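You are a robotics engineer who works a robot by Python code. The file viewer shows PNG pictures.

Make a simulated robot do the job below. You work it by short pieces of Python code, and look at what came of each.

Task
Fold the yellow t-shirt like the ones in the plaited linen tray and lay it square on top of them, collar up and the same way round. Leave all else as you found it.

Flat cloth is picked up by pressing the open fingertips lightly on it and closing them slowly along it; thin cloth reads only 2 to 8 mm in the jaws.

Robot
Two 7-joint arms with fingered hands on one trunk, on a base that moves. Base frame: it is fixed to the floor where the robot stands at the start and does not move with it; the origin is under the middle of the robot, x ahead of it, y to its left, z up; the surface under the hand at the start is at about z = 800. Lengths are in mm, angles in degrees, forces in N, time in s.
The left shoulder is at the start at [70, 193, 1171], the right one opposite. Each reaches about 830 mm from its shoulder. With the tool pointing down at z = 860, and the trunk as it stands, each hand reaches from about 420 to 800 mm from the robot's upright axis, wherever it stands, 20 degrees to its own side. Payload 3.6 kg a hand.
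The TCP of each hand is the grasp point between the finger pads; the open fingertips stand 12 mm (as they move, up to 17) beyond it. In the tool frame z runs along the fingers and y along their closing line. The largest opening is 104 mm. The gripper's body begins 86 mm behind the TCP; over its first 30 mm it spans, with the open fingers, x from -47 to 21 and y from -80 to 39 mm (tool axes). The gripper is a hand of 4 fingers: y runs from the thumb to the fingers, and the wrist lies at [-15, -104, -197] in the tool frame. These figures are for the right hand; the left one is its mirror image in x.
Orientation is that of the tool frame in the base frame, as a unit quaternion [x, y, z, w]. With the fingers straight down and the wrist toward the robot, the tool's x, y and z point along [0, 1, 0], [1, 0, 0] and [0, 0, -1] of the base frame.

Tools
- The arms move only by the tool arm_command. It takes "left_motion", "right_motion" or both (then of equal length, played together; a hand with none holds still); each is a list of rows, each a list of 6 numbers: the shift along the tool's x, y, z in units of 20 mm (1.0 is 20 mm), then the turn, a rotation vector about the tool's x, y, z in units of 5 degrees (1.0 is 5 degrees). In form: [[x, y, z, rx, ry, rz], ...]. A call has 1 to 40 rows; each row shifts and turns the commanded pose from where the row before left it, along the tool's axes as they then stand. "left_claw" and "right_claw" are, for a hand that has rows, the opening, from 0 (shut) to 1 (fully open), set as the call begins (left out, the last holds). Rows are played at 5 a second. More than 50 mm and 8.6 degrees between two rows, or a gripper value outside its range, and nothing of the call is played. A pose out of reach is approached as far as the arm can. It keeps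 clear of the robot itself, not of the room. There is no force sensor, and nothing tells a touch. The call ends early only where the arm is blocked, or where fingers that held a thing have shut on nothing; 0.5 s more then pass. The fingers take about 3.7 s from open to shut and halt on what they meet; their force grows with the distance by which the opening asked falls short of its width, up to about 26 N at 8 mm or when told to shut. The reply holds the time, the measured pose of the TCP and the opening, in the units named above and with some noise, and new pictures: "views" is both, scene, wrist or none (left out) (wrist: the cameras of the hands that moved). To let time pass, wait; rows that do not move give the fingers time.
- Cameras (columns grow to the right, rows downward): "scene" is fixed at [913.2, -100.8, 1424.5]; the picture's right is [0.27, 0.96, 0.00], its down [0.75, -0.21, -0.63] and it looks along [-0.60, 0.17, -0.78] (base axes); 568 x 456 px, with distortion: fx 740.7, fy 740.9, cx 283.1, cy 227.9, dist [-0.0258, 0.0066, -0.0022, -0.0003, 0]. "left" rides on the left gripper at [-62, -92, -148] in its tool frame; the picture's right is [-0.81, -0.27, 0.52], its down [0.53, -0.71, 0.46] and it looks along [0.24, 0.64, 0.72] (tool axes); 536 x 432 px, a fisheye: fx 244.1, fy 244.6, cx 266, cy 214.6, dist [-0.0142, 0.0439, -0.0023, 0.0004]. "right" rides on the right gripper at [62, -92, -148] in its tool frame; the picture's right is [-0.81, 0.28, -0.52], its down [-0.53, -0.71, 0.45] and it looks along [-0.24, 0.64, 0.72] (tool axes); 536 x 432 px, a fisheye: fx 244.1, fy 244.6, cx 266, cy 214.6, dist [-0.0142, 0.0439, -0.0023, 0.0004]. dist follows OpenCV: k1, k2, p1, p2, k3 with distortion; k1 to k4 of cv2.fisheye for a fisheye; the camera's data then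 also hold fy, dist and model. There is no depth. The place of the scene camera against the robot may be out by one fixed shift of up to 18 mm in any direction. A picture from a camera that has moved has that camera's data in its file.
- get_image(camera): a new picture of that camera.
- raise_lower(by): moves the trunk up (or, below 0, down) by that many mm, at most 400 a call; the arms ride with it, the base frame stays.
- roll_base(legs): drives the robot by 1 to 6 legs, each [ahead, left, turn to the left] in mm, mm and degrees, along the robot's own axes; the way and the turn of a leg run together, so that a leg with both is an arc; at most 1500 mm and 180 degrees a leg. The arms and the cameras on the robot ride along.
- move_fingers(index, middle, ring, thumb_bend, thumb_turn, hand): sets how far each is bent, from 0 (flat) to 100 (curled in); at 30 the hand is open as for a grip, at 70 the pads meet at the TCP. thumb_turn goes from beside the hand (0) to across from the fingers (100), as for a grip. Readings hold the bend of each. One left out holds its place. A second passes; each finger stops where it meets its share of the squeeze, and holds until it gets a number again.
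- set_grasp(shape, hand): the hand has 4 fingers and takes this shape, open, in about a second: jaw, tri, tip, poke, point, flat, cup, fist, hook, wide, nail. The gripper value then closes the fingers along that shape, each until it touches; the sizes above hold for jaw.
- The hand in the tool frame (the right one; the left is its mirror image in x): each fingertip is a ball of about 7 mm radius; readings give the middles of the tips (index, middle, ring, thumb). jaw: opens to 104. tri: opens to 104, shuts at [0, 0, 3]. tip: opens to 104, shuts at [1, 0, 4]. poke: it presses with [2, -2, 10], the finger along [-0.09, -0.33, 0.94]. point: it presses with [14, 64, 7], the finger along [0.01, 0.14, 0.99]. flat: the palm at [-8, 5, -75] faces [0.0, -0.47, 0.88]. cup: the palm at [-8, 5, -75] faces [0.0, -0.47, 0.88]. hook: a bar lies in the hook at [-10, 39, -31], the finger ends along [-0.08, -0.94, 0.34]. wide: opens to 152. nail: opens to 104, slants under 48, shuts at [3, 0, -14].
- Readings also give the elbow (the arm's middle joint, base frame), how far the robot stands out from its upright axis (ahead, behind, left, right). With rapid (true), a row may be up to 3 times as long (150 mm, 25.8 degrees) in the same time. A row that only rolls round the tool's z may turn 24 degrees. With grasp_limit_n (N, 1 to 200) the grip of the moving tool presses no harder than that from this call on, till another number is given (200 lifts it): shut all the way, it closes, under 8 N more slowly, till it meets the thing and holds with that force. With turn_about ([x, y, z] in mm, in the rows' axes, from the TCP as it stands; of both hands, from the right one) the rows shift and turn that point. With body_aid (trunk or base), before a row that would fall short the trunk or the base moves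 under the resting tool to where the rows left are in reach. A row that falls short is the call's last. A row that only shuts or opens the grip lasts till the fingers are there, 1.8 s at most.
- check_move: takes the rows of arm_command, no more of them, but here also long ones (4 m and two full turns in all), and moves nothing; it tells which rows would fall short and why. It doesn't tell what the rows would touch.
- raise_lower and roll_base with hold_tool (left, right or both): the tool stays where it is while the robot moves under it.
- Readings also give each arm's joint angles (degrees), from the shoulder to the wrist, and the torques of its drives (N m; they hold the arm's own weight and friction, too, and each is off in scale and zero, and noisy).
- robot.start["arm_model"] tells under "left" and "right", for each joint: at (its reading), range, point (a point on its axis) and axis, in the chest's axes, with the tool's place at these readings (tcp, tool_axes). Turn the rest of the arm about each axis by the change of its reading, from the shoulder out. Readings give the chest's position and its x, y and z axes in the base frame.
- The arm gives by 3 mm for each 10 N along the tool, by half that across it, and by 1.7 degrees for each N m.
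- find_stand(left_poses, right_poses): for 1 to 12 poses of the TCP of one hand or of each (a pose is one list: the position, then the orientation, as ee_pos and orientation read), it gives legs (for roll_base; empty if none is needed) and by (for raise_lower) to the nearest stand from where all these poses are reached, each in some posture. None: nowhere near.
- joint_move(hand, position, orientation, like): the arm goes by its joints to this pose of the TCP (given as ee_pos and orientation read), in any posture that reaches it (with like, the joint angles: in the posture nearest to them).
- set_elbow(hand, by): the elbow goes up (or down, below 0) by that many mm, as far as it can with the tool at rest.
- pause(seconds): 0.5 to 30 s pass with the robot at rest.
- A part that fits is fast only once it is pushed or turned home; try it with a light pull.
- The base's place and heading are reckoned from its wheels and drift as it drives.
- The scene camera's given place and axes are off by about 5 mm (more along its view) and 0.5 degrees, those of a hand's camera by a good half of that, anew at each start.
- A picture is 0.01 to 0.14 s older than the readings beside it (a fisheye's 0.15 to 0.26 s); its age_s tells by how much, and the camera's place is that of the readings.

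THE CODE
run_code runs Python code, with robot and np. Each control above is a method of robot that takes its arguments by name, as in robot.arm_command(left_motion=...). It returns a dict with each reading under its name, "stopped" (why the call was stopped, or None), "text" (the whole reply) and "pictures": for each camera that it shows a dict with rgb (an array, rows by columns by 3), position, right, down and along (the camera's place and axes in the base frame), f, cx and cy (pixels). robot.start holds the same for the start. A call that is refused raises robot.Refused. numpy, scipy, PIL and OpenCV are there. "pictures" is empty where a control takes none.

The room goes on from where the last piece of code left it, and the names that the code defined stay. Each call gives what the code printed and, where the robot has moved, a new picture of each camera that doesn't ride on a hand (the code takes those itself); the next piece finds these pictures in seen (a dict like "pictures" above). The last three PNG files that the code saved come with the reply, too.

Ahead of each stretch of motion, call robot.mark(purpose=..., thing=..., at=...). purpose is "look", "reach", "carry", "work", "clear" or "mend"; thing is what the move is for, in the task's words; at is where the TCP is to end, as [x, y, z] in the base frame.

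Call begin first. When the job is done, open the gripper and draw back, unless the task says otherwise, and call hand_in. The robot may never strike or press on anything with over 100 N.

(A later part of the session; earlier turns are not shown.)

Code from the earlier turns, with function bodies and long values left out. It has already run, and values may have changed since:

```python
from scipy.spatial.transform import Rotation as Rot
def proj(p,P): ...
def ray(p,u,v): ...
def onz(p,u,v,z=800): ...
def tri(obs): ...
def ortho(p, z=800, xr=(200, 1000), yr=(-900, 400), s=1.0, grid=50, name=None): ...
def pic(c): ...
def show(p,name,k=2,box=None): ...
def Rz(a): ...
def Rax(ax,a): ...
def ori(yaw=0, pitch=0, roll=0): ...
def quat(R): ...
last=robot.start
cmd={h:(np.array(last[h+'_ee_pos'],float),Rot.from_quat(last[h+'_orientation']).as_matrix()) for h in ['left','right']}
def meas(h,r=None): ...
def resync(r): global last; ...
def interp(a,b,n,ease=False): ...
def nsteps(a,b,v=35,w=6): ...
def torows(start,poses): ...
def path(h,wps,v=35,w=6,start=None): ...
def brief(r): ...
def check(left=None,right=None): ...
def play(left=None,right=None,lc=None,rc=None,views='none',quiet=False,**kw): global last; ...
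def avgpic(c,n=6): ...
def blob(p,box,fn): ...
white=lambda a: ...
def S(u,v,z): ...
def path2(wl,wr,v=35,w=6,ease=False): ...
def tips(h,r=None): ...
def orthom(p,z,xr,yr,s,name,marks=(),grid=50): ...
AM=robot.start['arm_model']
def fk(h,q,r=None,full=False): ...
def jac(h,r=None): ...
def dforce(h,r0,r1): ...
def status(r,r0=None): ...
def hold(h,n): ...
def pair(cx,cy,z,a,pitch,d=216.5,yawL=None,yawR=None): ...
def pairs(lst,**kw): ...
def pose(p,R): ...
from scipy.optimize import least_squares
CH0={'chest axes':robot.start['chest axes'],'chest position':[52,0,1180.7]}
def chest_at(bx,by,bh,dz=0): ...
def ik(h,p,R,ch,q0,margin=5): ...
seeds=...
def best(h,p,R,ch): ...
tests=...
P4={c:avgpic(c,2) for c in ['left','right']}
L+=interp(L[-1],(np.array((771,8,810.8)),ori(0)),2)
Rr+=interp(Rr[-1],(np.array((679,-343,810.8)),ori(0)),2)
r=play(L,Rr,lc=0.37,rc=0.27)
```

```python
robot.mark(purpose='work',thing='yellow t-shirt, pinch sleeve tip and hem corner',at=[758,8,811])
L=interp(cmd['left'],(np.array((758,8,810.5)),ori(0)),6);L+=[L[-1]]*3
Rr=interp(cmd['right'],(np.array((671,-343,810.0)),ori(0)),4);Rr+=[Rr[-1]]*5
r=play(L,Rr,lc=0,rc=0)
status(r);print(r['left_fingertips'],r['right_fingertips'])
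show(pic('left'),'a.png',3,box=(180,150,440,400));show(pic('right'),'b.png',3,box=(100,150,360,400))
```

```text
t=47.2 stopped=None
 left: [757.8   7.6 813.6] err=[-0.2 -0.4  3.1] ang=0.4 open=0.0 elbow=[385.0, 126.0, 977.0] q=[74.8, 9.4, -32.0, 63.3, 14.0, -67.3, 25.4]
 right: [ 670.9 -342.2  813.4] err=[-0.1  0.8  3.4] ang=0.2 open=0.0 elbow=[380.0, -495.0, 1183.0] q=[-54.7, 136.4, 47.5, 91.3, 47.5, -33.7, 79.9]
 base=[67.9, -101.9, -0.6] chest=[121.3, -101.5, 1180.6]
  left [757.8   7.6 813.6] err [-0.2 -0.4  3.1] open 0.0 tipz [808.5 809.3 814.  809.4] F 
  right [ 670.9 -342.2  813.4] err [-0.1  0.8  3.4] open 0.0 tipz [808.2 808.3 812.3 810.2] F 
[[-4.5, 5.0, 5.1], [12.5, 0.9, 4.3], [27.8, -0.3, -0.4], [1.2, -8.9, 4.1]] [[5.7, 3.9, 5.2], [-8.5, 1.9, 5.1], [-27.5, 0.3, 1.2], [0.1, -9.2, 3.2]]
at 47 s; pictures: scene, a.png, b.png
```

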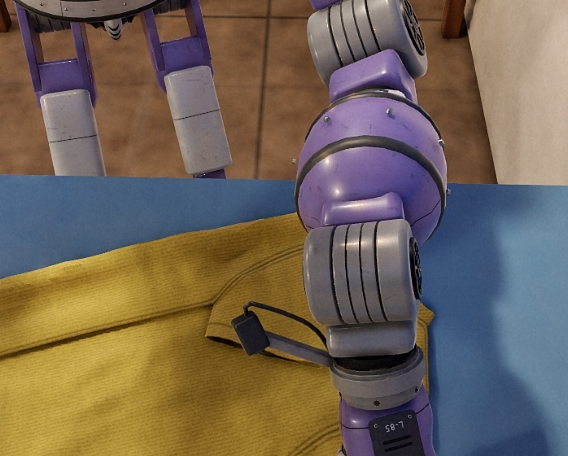

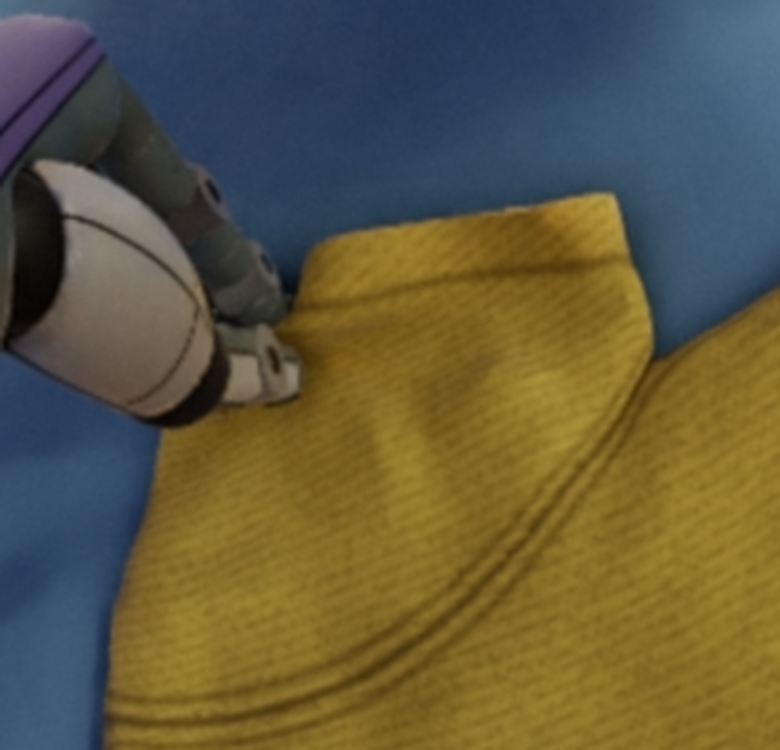

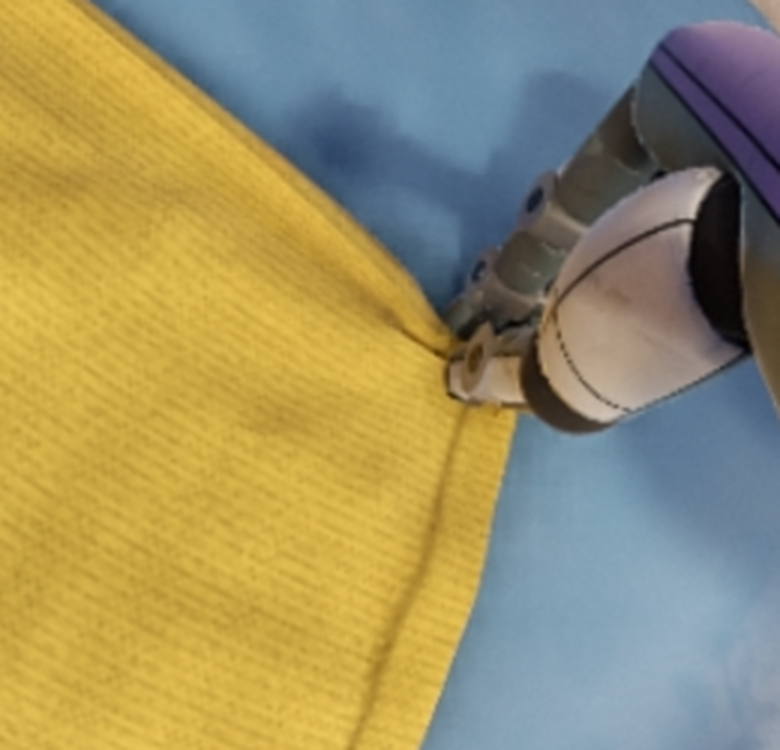

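```python
def arc(phi,x0,x1,y0,y1,z0,z1,h,p1,yaw=0):
    t=(1-np.cos(np.radians(phi)))/2
    return (np.array([x0+(x1-x0)*t,y0+(y1-y0)*t,z0+(z1-z0)*phi/180+h*np.sin(np.radians(phi))]),ori(yaw,p1*min(1,phi/130)))
aL=lambda phi:arc(phi,758,497,8,6,812,838,100,25)
aR=lambda phi:arc(phi,671,583,-343,-343,812,828,36,40)
ph=np.arange(7.5,180.1,7.5)
print(check([aL(p) for p in ph],[aR(p) for p in ph]))
robot.mark(purpose='work',thing='yellow t-shirt, fold the second side in',at=[497,6,838])
r=play([aL(p) for p in ph[:8]],[aR(p) for p in ph[:8]])
show(pic('left'),'a.png',2);show(pic('right'),'b.png',2)
```

```text
every row is in reach
left fingertips at the last pose, as now bent (base frame): [[503.0, 1.0, 836.0], [499.0, 20.0, 835.0], [496.0, 35.0, 838.0], [491.0, 8.0, 831.0]]
right fingertips at the last pose, as now bent (base frame): [[589.0, -337.0, 827.0], [588.0, -351.0, 825.0], [584.0, -370.0, 827.0], [579.0, -343.0, 819.0]]
t=49.5 stopped=None
 left: [692.5   7.8 907.3] err=[-0.2  0.3  0. ] ang=0.2 open=0.0 elbow=[343.0, 173.9, 948.0] q=[65.1, 18.4, -31.5, 101.2, 9.2, -82.2, 33.7]
 right: [ 649.1 -343.   848.3] err=[ 0.1  0.  -0.2] ang=0.3 open=0.0 elbow=[339.0, -535.0, 1176.0] q=[-55.5, 125.8, 47.6, 109.9, 6.1, -46.2, 108.8]
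 base=[67.9, -101.9, -0.6] chest=[122.2, -101.5, 1181.6]
at 50 s; pictures: scene, a.png, b.png
```

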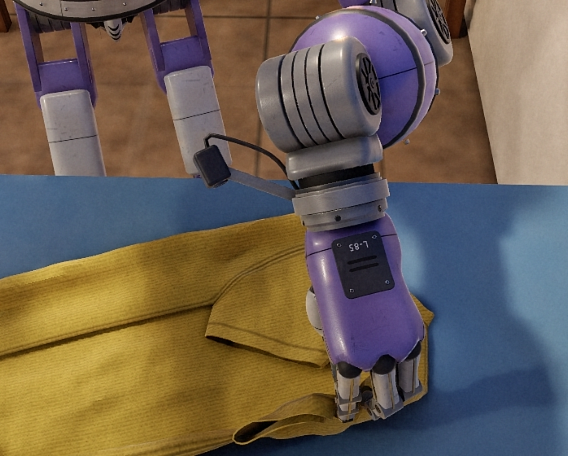

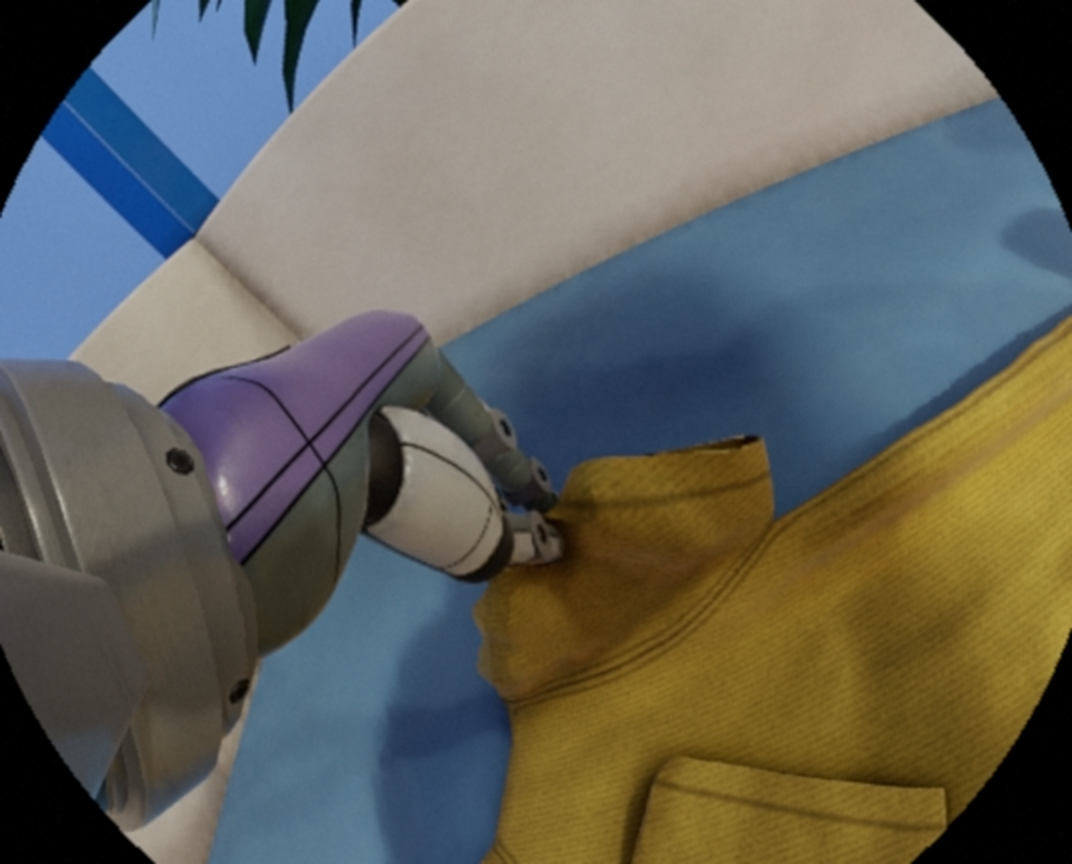

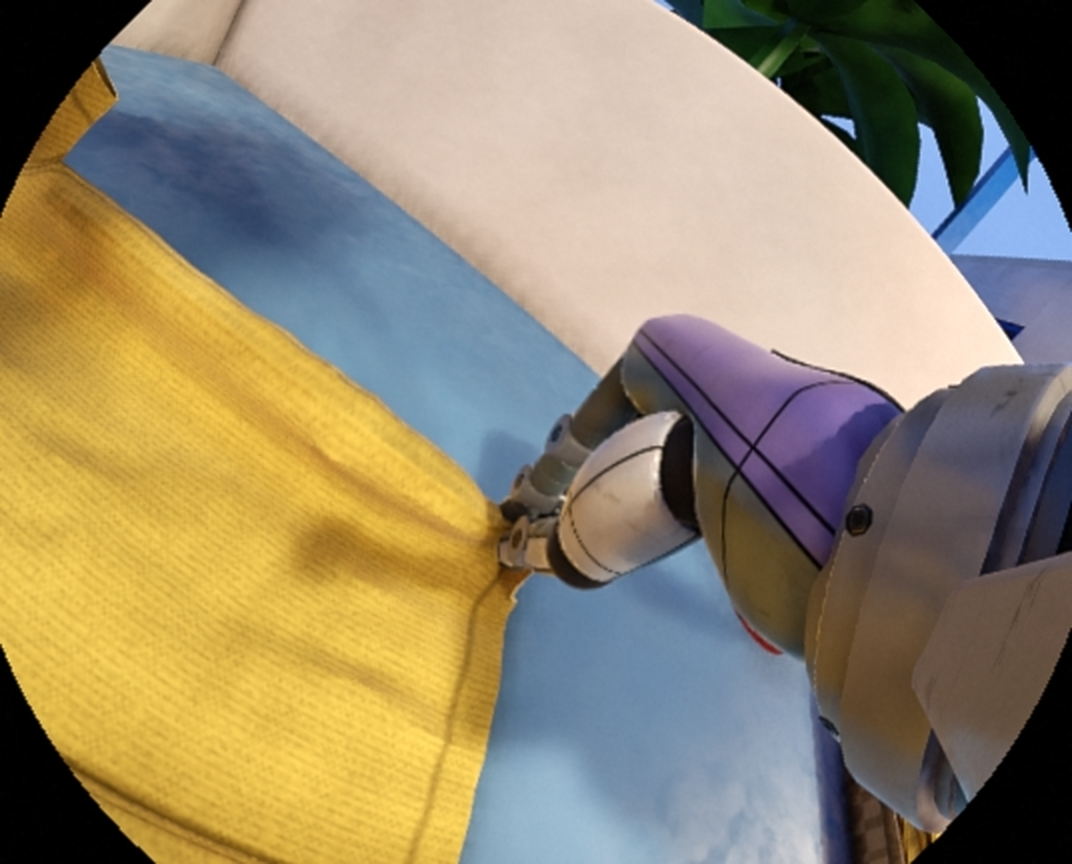

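```python
r=play([aL(p) for p in ph[8:]],[aR(p) for p in ph[8:]])
P5={c:pic(c) for c in ['left','right','scene']}
orthom(P5['scene'],812,(350,750),(-300,200),2.2,'a.png')
show(P5['left'],'b.png',2);show(P5['right'],'c.png',2)
```

```text
t=53.3 stopped=None
 left: [496.6   6.8 837.4] err=[-0.4  0.8 -0.6] ang=0.2 open=0.0 elbow=[146.0, 242.0, 897.0] q=[24.3, 32.3, -39.7, 136.8, -25.8, -71.4, 53.5]
 right: [ 583.1 -343.   827.5] err=[ 0.1  0.  -0.5] ang=0.3 open=0.0 elbow=[352.0, -523.0, 1147.0] q=[-61.7, 130.5, 27.6, 118.4, -34.2, -79.6, 140.5]
 base=[67.9, -101.9, -0.6] chest=[122.4, -101.5, 1180.7]
at 54 s; pictures: scene, a.png, b.png, c.png
```

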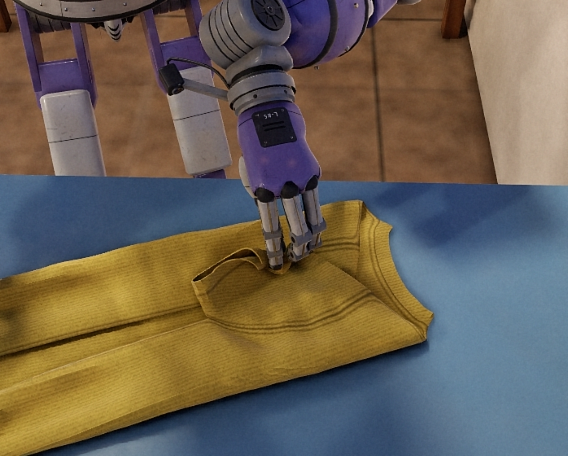

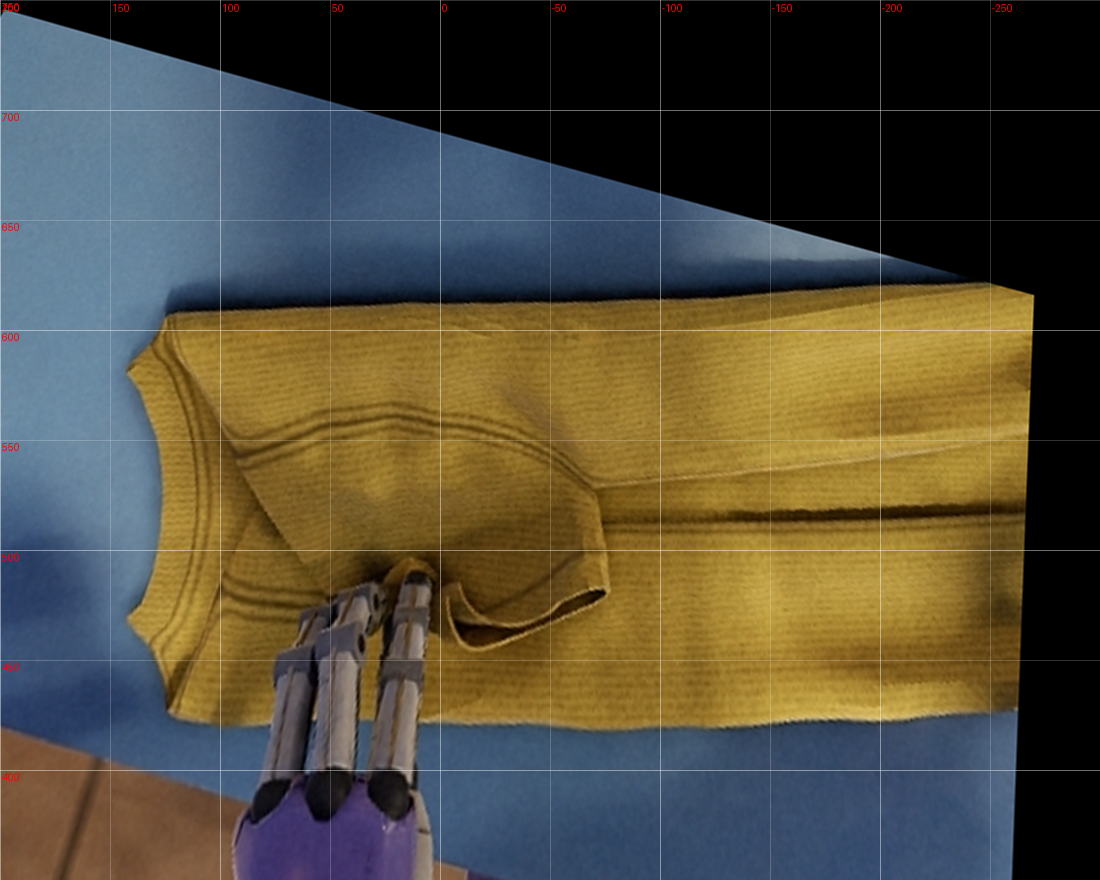

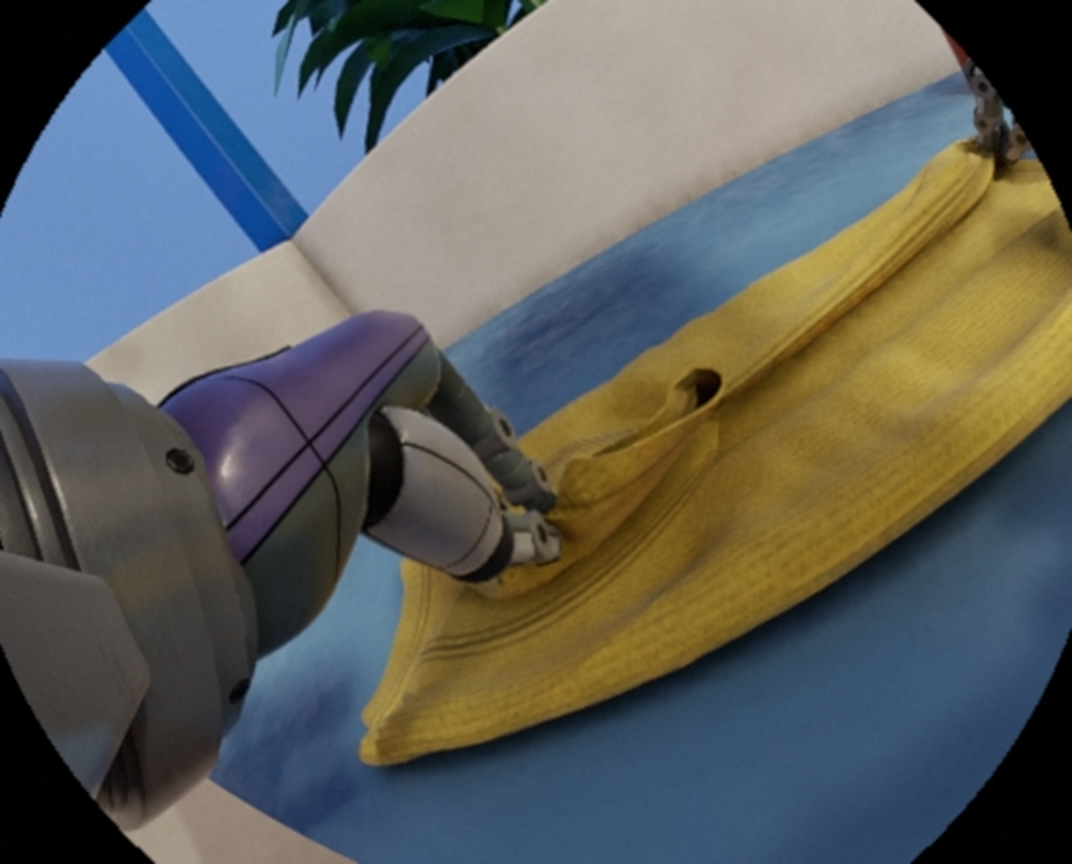

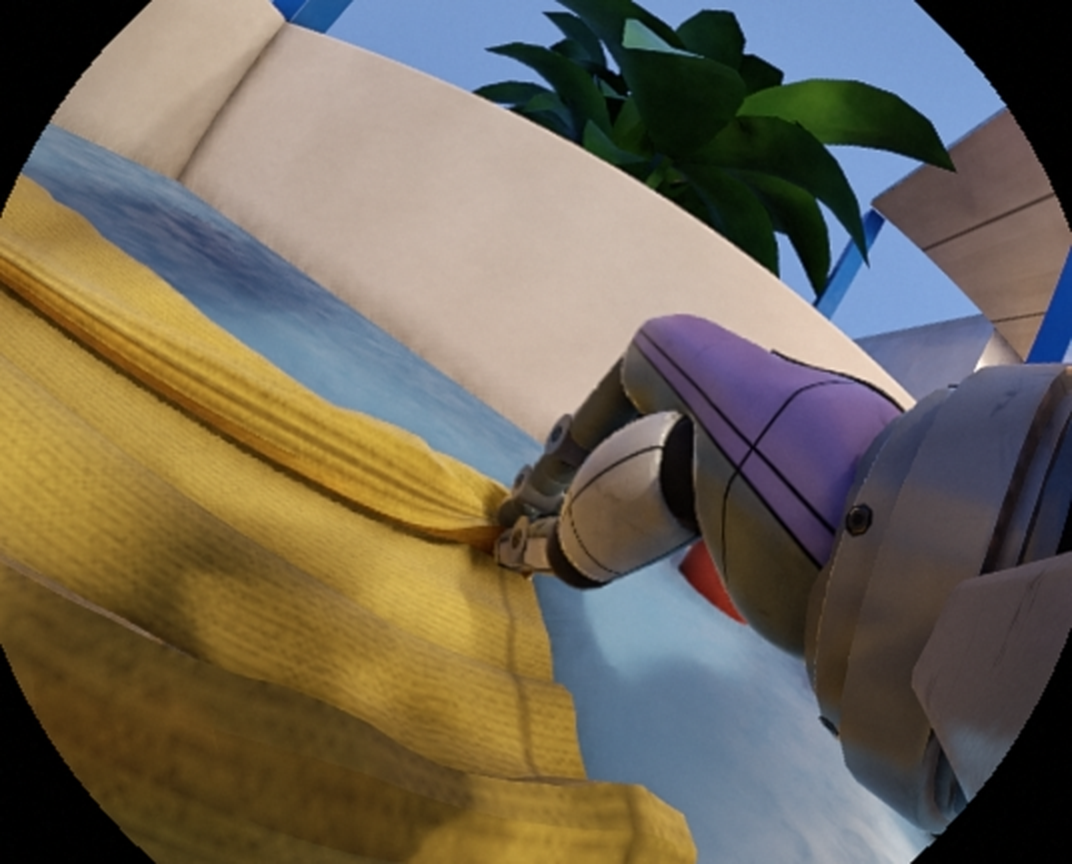

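```python
L=interp(cmd['left'],(np.array((499,6,833.)),ori(0,25)),3);Rr=interp(cmd['right'],(np.array((571,-343,826.)),ori(0,38)),3)
r=play(L,Rr,quiet=True)
robot.mark(purpose='clear',thing='yellow t-shirt',at=[540,-343,900])
def chain(h,segs):
    a=cmd[h];out=[]
    for p,R,n in segs:
        b=(np.array(p,float),R);out+=interp(a,b,n);a=b
    return out
L=chain('left',[((496,6,836),ori(0,24),4),((466,6,848),ori(0,12),4),((470,0,905),ori(-5,3),4)])
Rr=chain('right',[((568,-343,832),ori(0,36),4),((538,-343,842),ori(0,26),4),((520,-350,900),ori(8,12),4)])
print(check(L,Rr))
r=play(L,Rr,lc=0.35,rc=0.3)
P6={c:pic(c) for c in ['left','right','scene']}
orthom(P6['scene'],812,(350,750),(-300,200),2.2,'a.png')
show(P6['left'],'b.png',2);show(P6['right'],'c.png',2)
```

```text
left hand would fall short: row 10, 11, 12 (row 10: joint 4 at its end (1 is at the shoulder); short by 15.0 mm and 3.0 degrees; the last pose is in reach with the trunk moved by 50.0 mm; with body_aid the robot looks for a place from which the rows are in reach)
left fingertips at the last pose, as now bent (base frame): [[474.0, -6.0, 900.0], [472.0, 13.0, 901.0], [471.0, 29.0, 905.0], [463.0, 2.0, 902.0]]
right fingertips at the last pose, as now bent (base frame): [[524.0, -343.0, 897.0], [524.0, -358.0, 895.0], [524.0, -377.0, 899.0], [512.0, -351.0, 894.0]]
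t=57.3 stopped=None
 left: [468.1   4.9 861.5] err=[ -1.9   4.9 -43.5] ang=7.9 open=37.2 elbow=[189.0, 227.0, 893.0] q=[33.0, 29.1, -36.6, 143.8, -5.8, -94.4, 43.9]
 right: [ 528.2 -346.8  870.5] err=[  8.2   3.2 -29.5] ang=8.2 open=30.0 elbow=[294.0, -560.0, 1232.0] q=[-31.1, 120.5, 14.2, 135.4, -11.3, -55.4, 123.2]
 base=[67.8, -101.9, -0.6] chest=[122.3, -101.5, 1180.5]
at 57 s; pictures: scene, a.png, b.png, c.png
```

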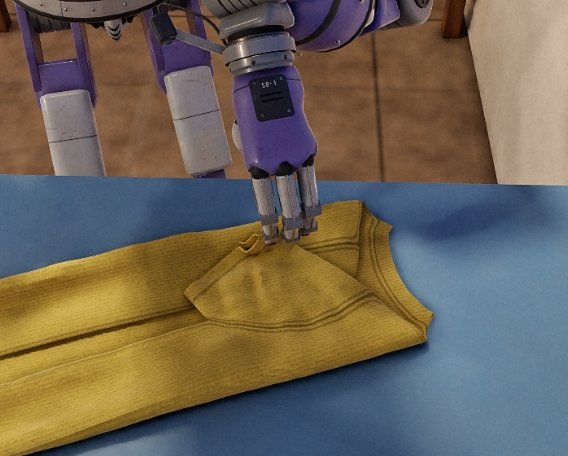

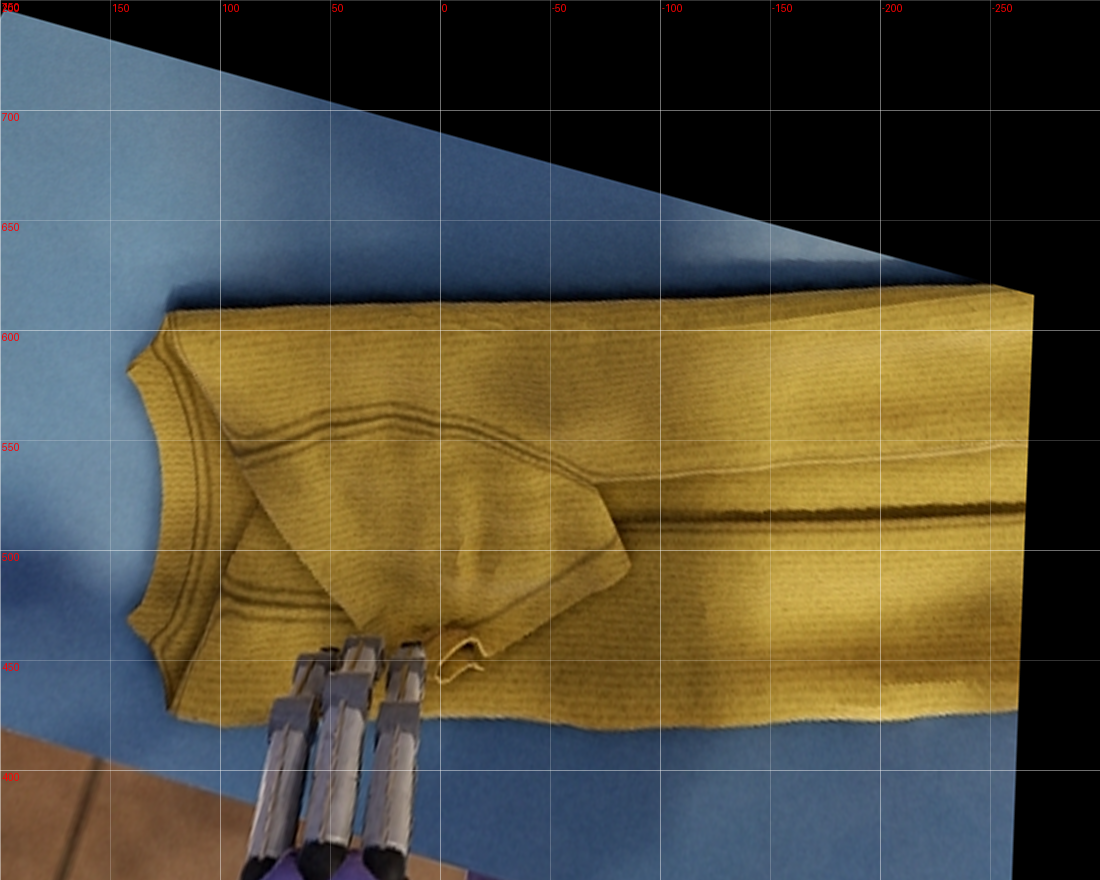

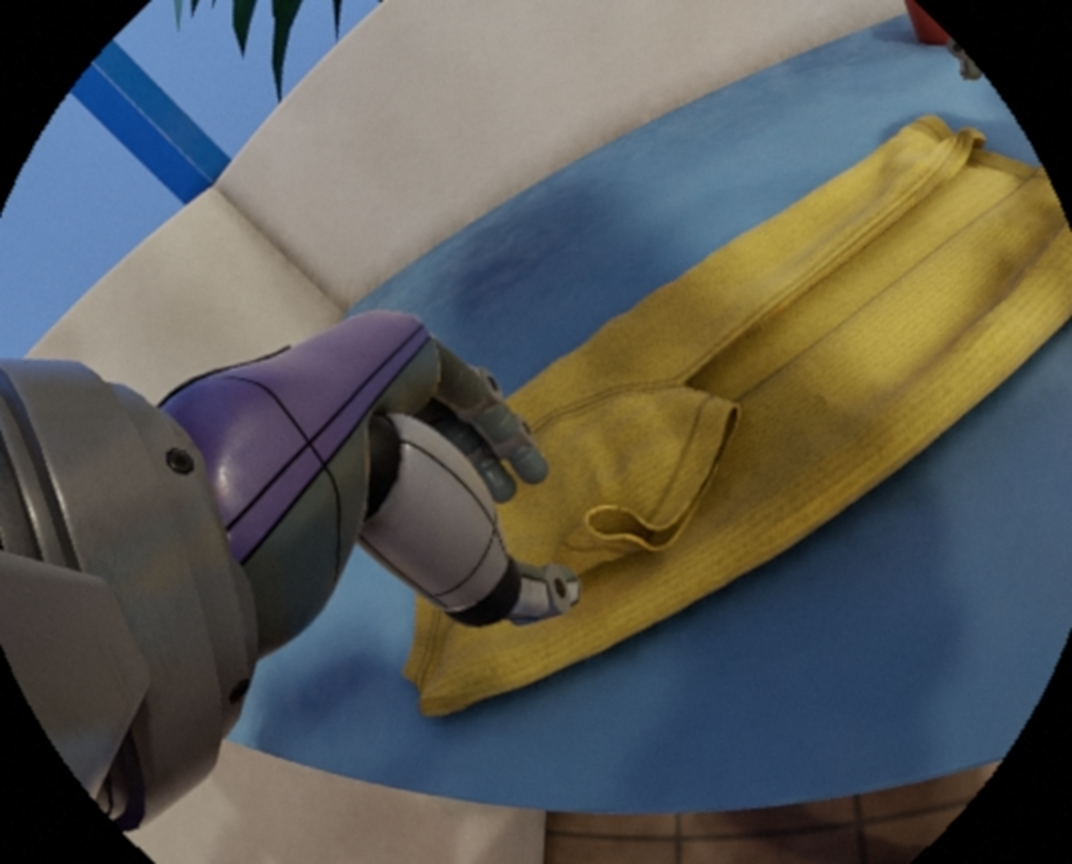

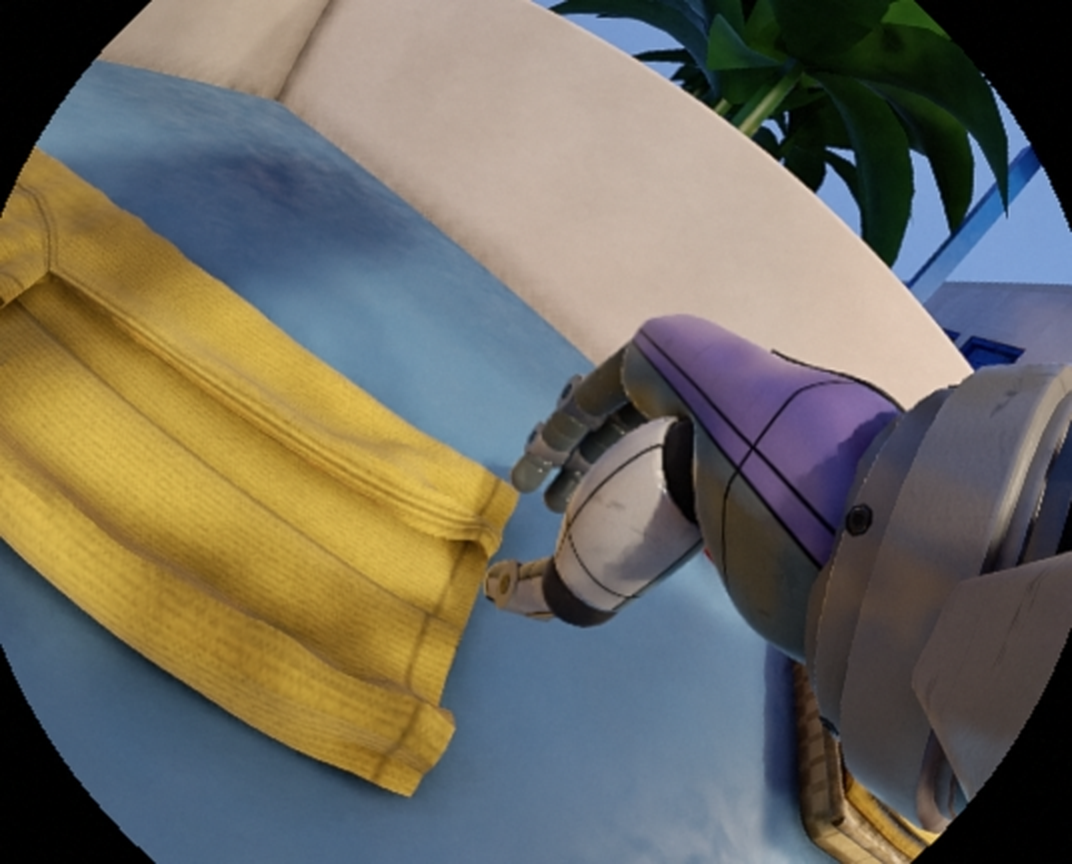

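```python
print(last['text'][:600])
resync(last)
orthom(P6['right'],808,(380,680),(-420,-120),3,'a.png')
orthom(P6['left'],812,(380,680),(-420,180),1.8,'b.png')
for yl,yr_ in [(-75,75),(-65,65),(-60,75)]:
    L=chain('left',[((540,-60,905),ori(-25),6),((595,-340,880),ori(yl),12),((595,-340,812),ori(yl),3)])
    Rr=chain('right',[((490,-360,900),ori(28,5),6),((458,-340,880),ori(yr_),12),((458,-340,812),ori(yr_),3)])
    ph=np.arange(12,180.1,12)
    L+=[arc(p,595,590,-340,105,812,845,150,15,yl) for p in ph]
    Rr+=[arc(p,458,453,-340,105,812,845,150,-25,yr_) for p in ph]
    print(yl,yr_,check(L,Rr).split('\n')[0:2])
```

```text
t: 57.3
left_ee_pos: [468.1, 4.9, 861.5]
left_orientation: [0.711, 0.698, 0.062, 0.059]
left_opening: 37.2
left_shape: jaw
left_bend: [56.0, 56.0, 56.0, 56.0, 100.0]
left_fingertips: [[-6.1, 25.6, 4.0], [10.7, 26.2, 3.6], [27.7, 25.6, 1.0], [-0.3, -26.8, 3.2]]
left_joint angles: [33.0, 29.1, -36.6, 143.8, -5.8, -94.4, 43.9]
left_joint torques: [5.82, 1.59, 2.56, 3.52, -0.55, 0.35, -0.08]
left_elbow: [189.0, 227.0, 893.0]
left hand out of reach, approached as far as the arm can: row 10 (row 10: joint 4 at its end (1 is at the shoulder); short by 15.0 mm and 3.0 degrees)
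right_ee_pos: [528.2, -3
-75 75 ['right hand would fall short: row 29, 30, 31, 32, 33, 34, 35, 36 (row 29: joint 2 at its end (1 is at the shoulder); short by 21.0 mm and 1.0 degrees; another posture of the arm reaches the last pose; with body_aid the robot looks for a place from which the rows are in reach)', 'left fingertips at the last pose, as now bent (base frame): [[591.0, 79.0, 847.0], [607.0, 82.0, 847.0], [623.0, 87.0, 850.0], [584.0, 129.0, 834.0]]']
-65 65 ['right hand would fall short: row 29, 30, 31, 32, 33, 34, 35, 36 (row 29: joint 2 at its end (1 is at the shoulder); short by 19.0 mm and 1.0 degrees; another posture of the arm reaches the last pose; with body_aid the robot looks for a place from which the rows are in reach)', 'left fingertips at the last pose, as now bent (base frame): [[595.0, 79.0, 847.0], [610.0, 84.0, 847.0], [625.0, 92.0, 850.0], [579.0, 127.0, 834.0]]']
-60 75 ['right hand would fall short: row 29, 30, 31, 32, 33, 34, 35, 36 (row 29: joint 2 at its end (1 is at the shoulder); short by 21.0 mm and 1.0 degrees; another posture of the arm reaches the last pose; with body_aid the robot looks for a place from which the rows are in reach)', 'left fingertips at the last pose, as now bent (base frame): [[597.0, 79.0, 847.0], [612.0, 86.0, 847.0], [626.0, 95.0, 850.0], [578.0, 126.0, 834.0]]']
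at 57 s; pictures: scene, a.png, b.png
```

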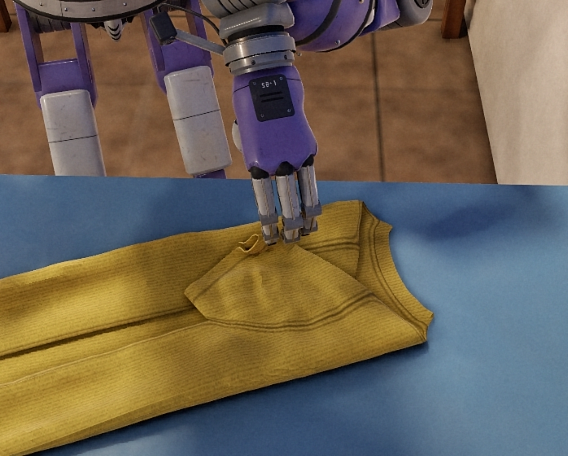

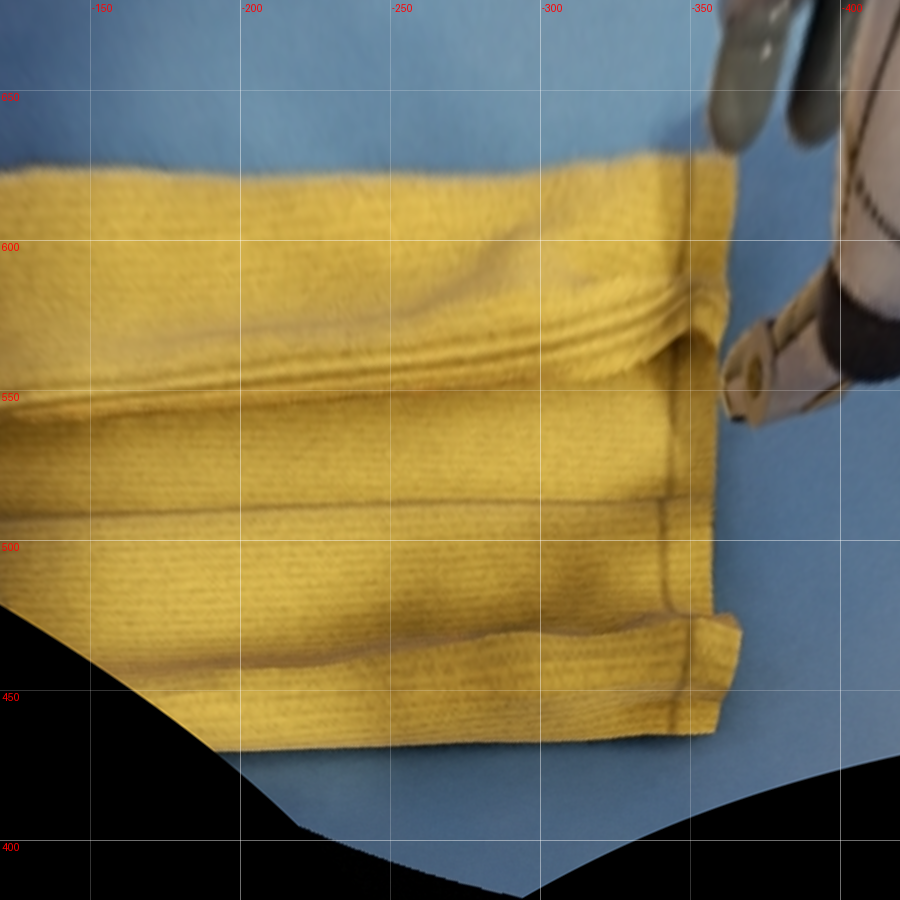

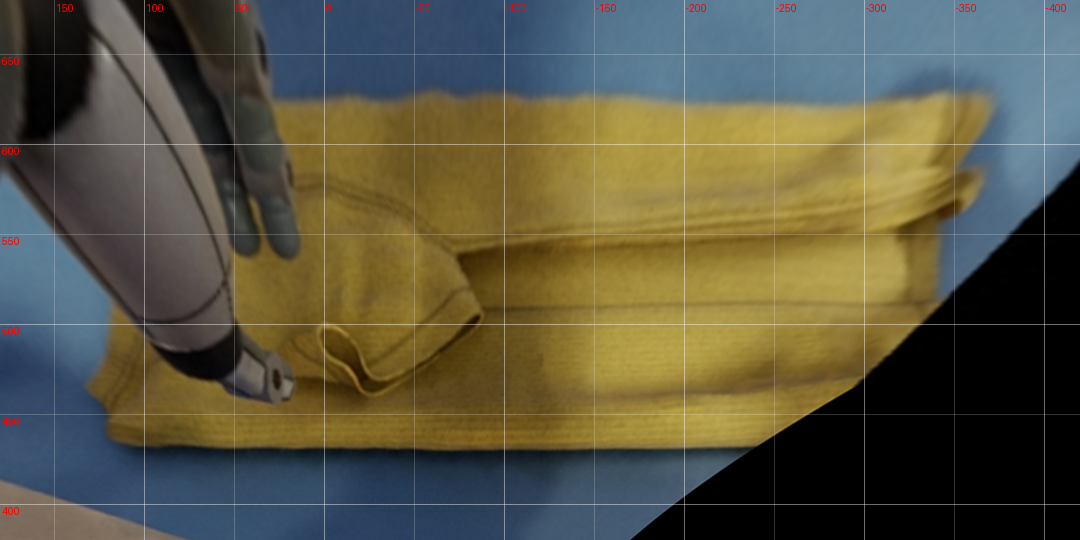

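```python
ch={'chest axes':last['chest axes'],'chest position':last['chest position']}
def track(h,poses,q0,ch,verbose=True,step=1):
    q=np.array(q0,float);out=[]
    for i,(p,R) in enumerate(poses):
        q,e=ik(h,np.array(p,float),R,ch,q,margin=3);out.append(q)
        if verbose and (i%step==0 or i==len(poses)-1): print(np.round(p),q.round(),round(e,1),'elbow',fk(h,q,ch,True)[2][3].round())
    return out
for s in ([60,50,-30,110,20,-80,30],[50,80,-20,120,20,-60,60]):
    print('seed',s)
    track('right',[((458,-340,880),ori(75)),((458,-340,812),ori(75))]+[arc(p,458,453,-340,105,812,845,150,-25,75) for p in range(30,181,30)]+[((455,20,920),ori(30,-20)),((455,-60,900),ori(-20,-20)),((455,-105,820),ori(-70,-20))],s,ch)
```

```text
seed [60, 50, -30, 110, 20, -80, 30]
[ 458 -340  880] [ 35.  57.  -5. 119.  88. -82. -45.] 0.0 elbow [ 188. -554. 1002.]
[ 458 -340  812] [ 30.  53.  -9. 114.  82. -76. -52.] 0.0 elbow [ 174. -540.  980.]
[ 458. -310.  892.] [ 45.  53. -14. 124.  81. -88. -34.] 0.0 elbow [ 222. -539.  995.]
[ 457. -229.  953.] [  67.   39.  -28.  128.   76. -105.  -12.] 0.0 elbow [ 318. -479.  992.]
[ 456. -118.  978.] [  83.   19.  -45.  121.   69. -112.    5.] 0.0 elbow [ 398. -376. 1014.]
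[454.  -6. 964.] [  89.   -0.  -57.  103.   60. -111.    9.] 0.0 elbow [ 419. -269. 1032.]
[453.  75. 914.] [  90.  -12.  -67.   85.   55. -101.    8.] 0.0 elbow [ 410. -206. 1039.]
[453. 105. 845.] [ 85. -15. -73.  74.  50. -91.   4.] 0.0 elbow [ 391. -186. 1019.]
[455  20 920] [  82.   -2.  -62.  105.   42. -112.   50.] 0.0 elbow [ 401. -260. 1002.]
[455 -60 900] [  95.   14.  -78.  116.   56. -112.  111.] 0.0 elbow [ 426. -345. 1055.]
[ 455 -105  820] [  88.   19.  -85.  112.   56. -112.  159.] 0.0 elbow [ 406. -369. 1024.]
seed [50, 80, -20, 120, 20, -60, 60]
[ 458 -340  880] [ 38.  65. -13. 119.  93. -72. -45.] 0.0 elbow [ 189. -575. 1041.]
[ 458 -340  812] [ 33.  61. -18. 114.  87. -67. -51.] 0.0 elbow [ 181. -562. 1014.]
[ 458. -310.  892.] [ 49.  60. -21. 124.  84. -81. -33.] 0.0 elbow [ 223. -558. 1025.]
[ 457. -229.  953.] [ 71.  43. -33. 128.  79. -99. -10.] 0.0 elbow [ 318. -497. 1013.]
[ 456. -118.  978.] [  85.   21.  -48.  121.   71. -109.    6.] 0.0 elbow [ 401. -386. 1025.]
[454.  -6. 964.] [  92.    2.  -60.  103.   64. -108.   11.] 0.0 elbow [ 426. -279. 1046.]
[453.  75. 914.] [ 92. -11. -69.  85.  59. -99.  10.] 0.0 elbow [ 416. -211. 1050.]
[453. 105. 845.] [ 87. -15. -75.  74.  53. -89.   6.] 0.0 elbow [ 397. -189. 1028.]
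[455  20 920] [  83.   -1.  -63.  105.   43. -111.   51.] 0.0 elbow [ 403. -261. 1004.]
[455 -60 900] [  95.   14.  -78.  116.   56. -112.  111.] 0.0 elbow [ 426. -345. 1055.]
[ 455 -105  820] [  88.   19.  -85.  112.   56. -112.  159.] 0.0 elbow [ 406. -369. 1024.]
at 57 s; pictures: none, as the robot has not moved
```

```python
q0=np.array(last['right_joint angles'])
q1,e=ik('right',np.array((462,-345,900.)),ori(70),ch,np.array([45,60,-13,119,90,-80,-40.]));print(q1.round(),e)
for t in np.linspace(0,1,11):
    p,R,pts,_=fk('right',q0+(q1-q0)*t,ch,True);print(round(t,1),p.round(),R[:,2].round(2),pts[3].round())
```

```text
[ 36.  63.  -6. 121.  91. -76. -38.] 0.0011069053208045416
0.0 [ 528. -347.  870.] [ 0.33  0.02 -0.94] [ 294. -560. 1232.]
0.1 [ 534. -410.  880.] [ 0.3  -0.18 -0.94] [ 264. -575. 1232.]
0.2 [ 527. -461.  886.] [ 0.21 -0.33 -0.92] [ 235. -588. 1225.]
0.3 [ 510. -497.  887.] [ 0.09 -0.41 -0.91] [ 209. -597. 1212.]
0.4 [ 490. -515.  882.] [-0.03 -0.44 -0.9 ] [ 186. -603. 1193.]
0.5 [ 471. -516.  875.] [-0.13 -0.42 -0.9 ] [ 170. -606. 1169.]
0.6 [ 458. -502.  867.] [-0.19 -0.38 -0.91] [ 159. -606. 1143.]
0.7 [ 451. -474.  864.] [-0.21 -0.32 -0.92] [ 156. -602. 1114.]
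0.8 [ 450. -437.  867.] [-0.18 -0.25 -0.95] [ 159. -595. 1085.]
0.9 [ 455. -393.  878.] [-0.11 -0.14 -0.98] [ 170. -585. 1058.]
1.0 [ 462. -345.  900.] [-0.  0. -1.] [ 186. -571. 1033.]
at 57 s; pictures: none, as the robot has not moved
```

```python
robot.mark(purpose='reach',thing='yellow t-shirt, hem corners',at=[462,-340,812])
r=robot.set_elbow(hand='right',by=-200);resync(r);brief(r)
for yl,yr_ in [(-75,75),(-70,70)]:
    L=chain('left',[((540,-60,905),ori(-25),6),((592,-340,880),ori(yl),12),((592,-340,812),ori(yl),3)])
    Rr=chain('right',[((495,-360,895),ori(26,5),6),((462,-340,880),ori(yr_),12),((462,-340,812),ori(yr_),3)])
    ph=np.arange(12,180.1,12)
    L+=[arc(p,592,585,-340,110,812,845,150,15,yl) for p in ph]
    Rr+=[arc(p,462,455,-340,110,812,845,150,-25,yr_) for p in ph]
    print(yl,yr_,check(L,Rr).split('\n')[0:2])
```

```text
t=58.9 stopped=None
 left: [468.2   4.9 861.2] err=[0. 0. 0.] ang=0.0 open=37.2 elbow=[189.0, 227.0, 893.0] q=[32.9, 29.1, -36.6, 143.7, -5.9, -94.3, 43.9]
 right: [ 529.  -346.4  870.6] err=[0. 0. 0.] ang=0.0 open=30.0 elbow=[231.1, -593.0, 1151.0] q=[-64.6, 102.9, 56.7, 135.3, -1.9, -53.0, 95.5]
 base=[67.9, -101.9, -0.6] chest=[122.5, -101.4, 1180.7]
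-75 75 ['right hand would fall short: row 29, 30, 31, 32, 33, 34, 35, 36 (row 29: joint 2 at its end (1 is at the shoulder); short by 22.0 mm and 1.0 degrees; another posture of the arm reaches the last pose; with body_aid the robot looks for a place from which the rows are in reach)', 'left fingertips at the last pose, as now bent (base frame): [[586.0, 83.0, 847.0], [602.0, 87.0, 847.0], [618.0, 92.0, 850.0], [579.0, 134.0, 834.0]]']
-70 70 ['right hand would fall short: row 29, 30, 31, 32, 33, 34, 35, 36 (row 29: joint 2 at its end (1 is at the shoulder); short by 21.0 mm and 1.0 degrees; another posture of the arm reaches the last pose; with body_aid the robot looks for a place from which the rows are in reach)', 'left fingertips at the last pose, as now bent (base frame): [[588.0, 83.0, 847.0], [604.0, 88.0, 847.0], [619.0, 94.0, 850.0], [577.0, 133.0, 834.0]]']
at 59 s; pictures: scene
```

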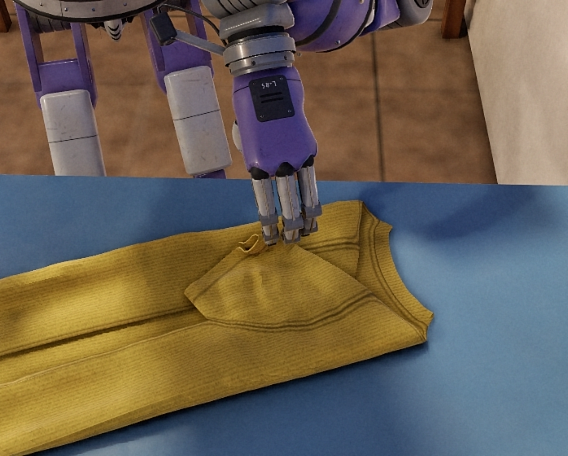

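```python
q0=np.array(last['right_joint angles']);p0=np.array(last['right_ee_pos'])
for tz in [900,930]:
  for s in ([45,60,-13,119,90,-80,-40],[40,75,-20,119,95,-60,-40],[20,50,10,119,80,-90,-40],[10,70,20,119,90,-70,-40]):
    q1,e=ik('right',np.array((462,-345,tz*1.)),ori(70),ch,np.array(s,float))
    P=np.array([fk('right',q0+(q1-q0)*t,ch)[0] for t in np.linspace(0,1,21)])
    print(tz,q1.round(),round(e,1),'min',P.min(0).round(),'max',P.max(0).round(),'elb',fk('right',q1,ch,True)[2][3].round())
```

```text
900 [ 36.  63.  -6. 121.  91. -76. -38.] 0.0 min [ 448. -509.  863.] max [ 529. -345.  900.] elb [ 186. -571. 1033.]
900 [ 43.  74. -20. 121.  97. -64. -39.] 0.0 min [ 452. -482.  861.] max [ 529. -345.  900.] elb [ 189. -592. 1086.]
900 [ 35.  48.   4. 121.  83. -92. -39.] 0.0 min [ 433. -548.  862.] max [ 532. -345.  900.] elb [ 193. -528.  970.]
900 [ 35.  60.  -4. 121.  89. -79. -38.] 0.0 min [ 445. -518.  863.] max [ 530. -345.  900.] elb [ 187. -563. 1017.]
930 [ 39.  65.  -5. 122.  94. -79. -36.] 0.0 min [ 454. -505.  870.] max [ 530. -345.  930.] elb [ 194. -575. 1043.]
930 [ 46.  75. -19. 122. 100. -67. -37.] 0.0 min [ 457. -480.  870.] max [ 529. -345.  930.] elb [ 192. -594. 1096.]
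930 [ 39.  50.   4. 122.  86. -94. -36.] 0.0 min [ 441. -542.  870.] max [ 533. -345.  930.] elb [ 206. -535.  981.]
930 [ 39.  62.  -3. 122.  92. -82. -35.] 0.0 min [ 452. -513.  870.] max [ 531. -345.  930.] elb [ 196. -568. 1030.]
at 59 s; pictures: none, as the robot has not moved
```

```python
r=robot.joint_move(hand='right',position=[462,-345,915],orientation=quat(ori(72)),like=[44,70,-15,121,96,-70,-40]);resync(r);brief(r)
for yl,yr_ in [(-72,72)]:
    L=chain('left',[((540,-60,905),ori(-25),6),((592,-340,880),ori(yl),12),((592,-340,812),ori(yl),3)])
    Rr=chain('right',[((462,-340,880),ori(yr_),18),((462,-340,812),ori(yr_),3)])
    ph=np.arange(12,180.1,12)
    L+=[arc(p,592,585,-340,110,812,845,150,15,yl) for p in ph]
    Rr+=[arc(p,462,455,-340,110,812,845,150,-25,yr_) for p in ph]
    print(yl,yr_,check(L,Rr).split('\n')[0:2])
P7={c:pic(c) for c in ['right','scene']}
show(P7['right'],'a.png',2)
orthom(P7['right'],810,(380,680),(-420,180),1.8,'b.png',tips('right'))
```

```text
t=62.8 stopped=None
 left: [468.3   4.8 861.4] err=[0. 0. 0.] ang=0.0 open=37.2 elbow=[191.0, 229.0, 894.0] q=[33.3, 29.5, -37.0, 143.7, -5.7, -94.4, 44.4]
 right: [ 462.1 -345.1  915. ] err=[0. 0. 0.] ang=0.0 open=30.0 elbow=[192.0, -587.0, 1072.0] q=[41.9, 70.9, -14.6, 121.1, 97.0, -70.3, -39.8]
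 base=[67.9, -101.9, -0.6] chest=[122.5, -101.5, 1180.5]
-72 72 ['every row is in reach', 'left fingertips at the last pose, as now bent (base frame): [[587.0, 84.0, 847.0], [602.0, 88.0, 847.0], [618.0, 94.0, 850.0], [577.0, 134.0, 834.0]]']
at 63 s; pictures: scene, a.png, b.png
```

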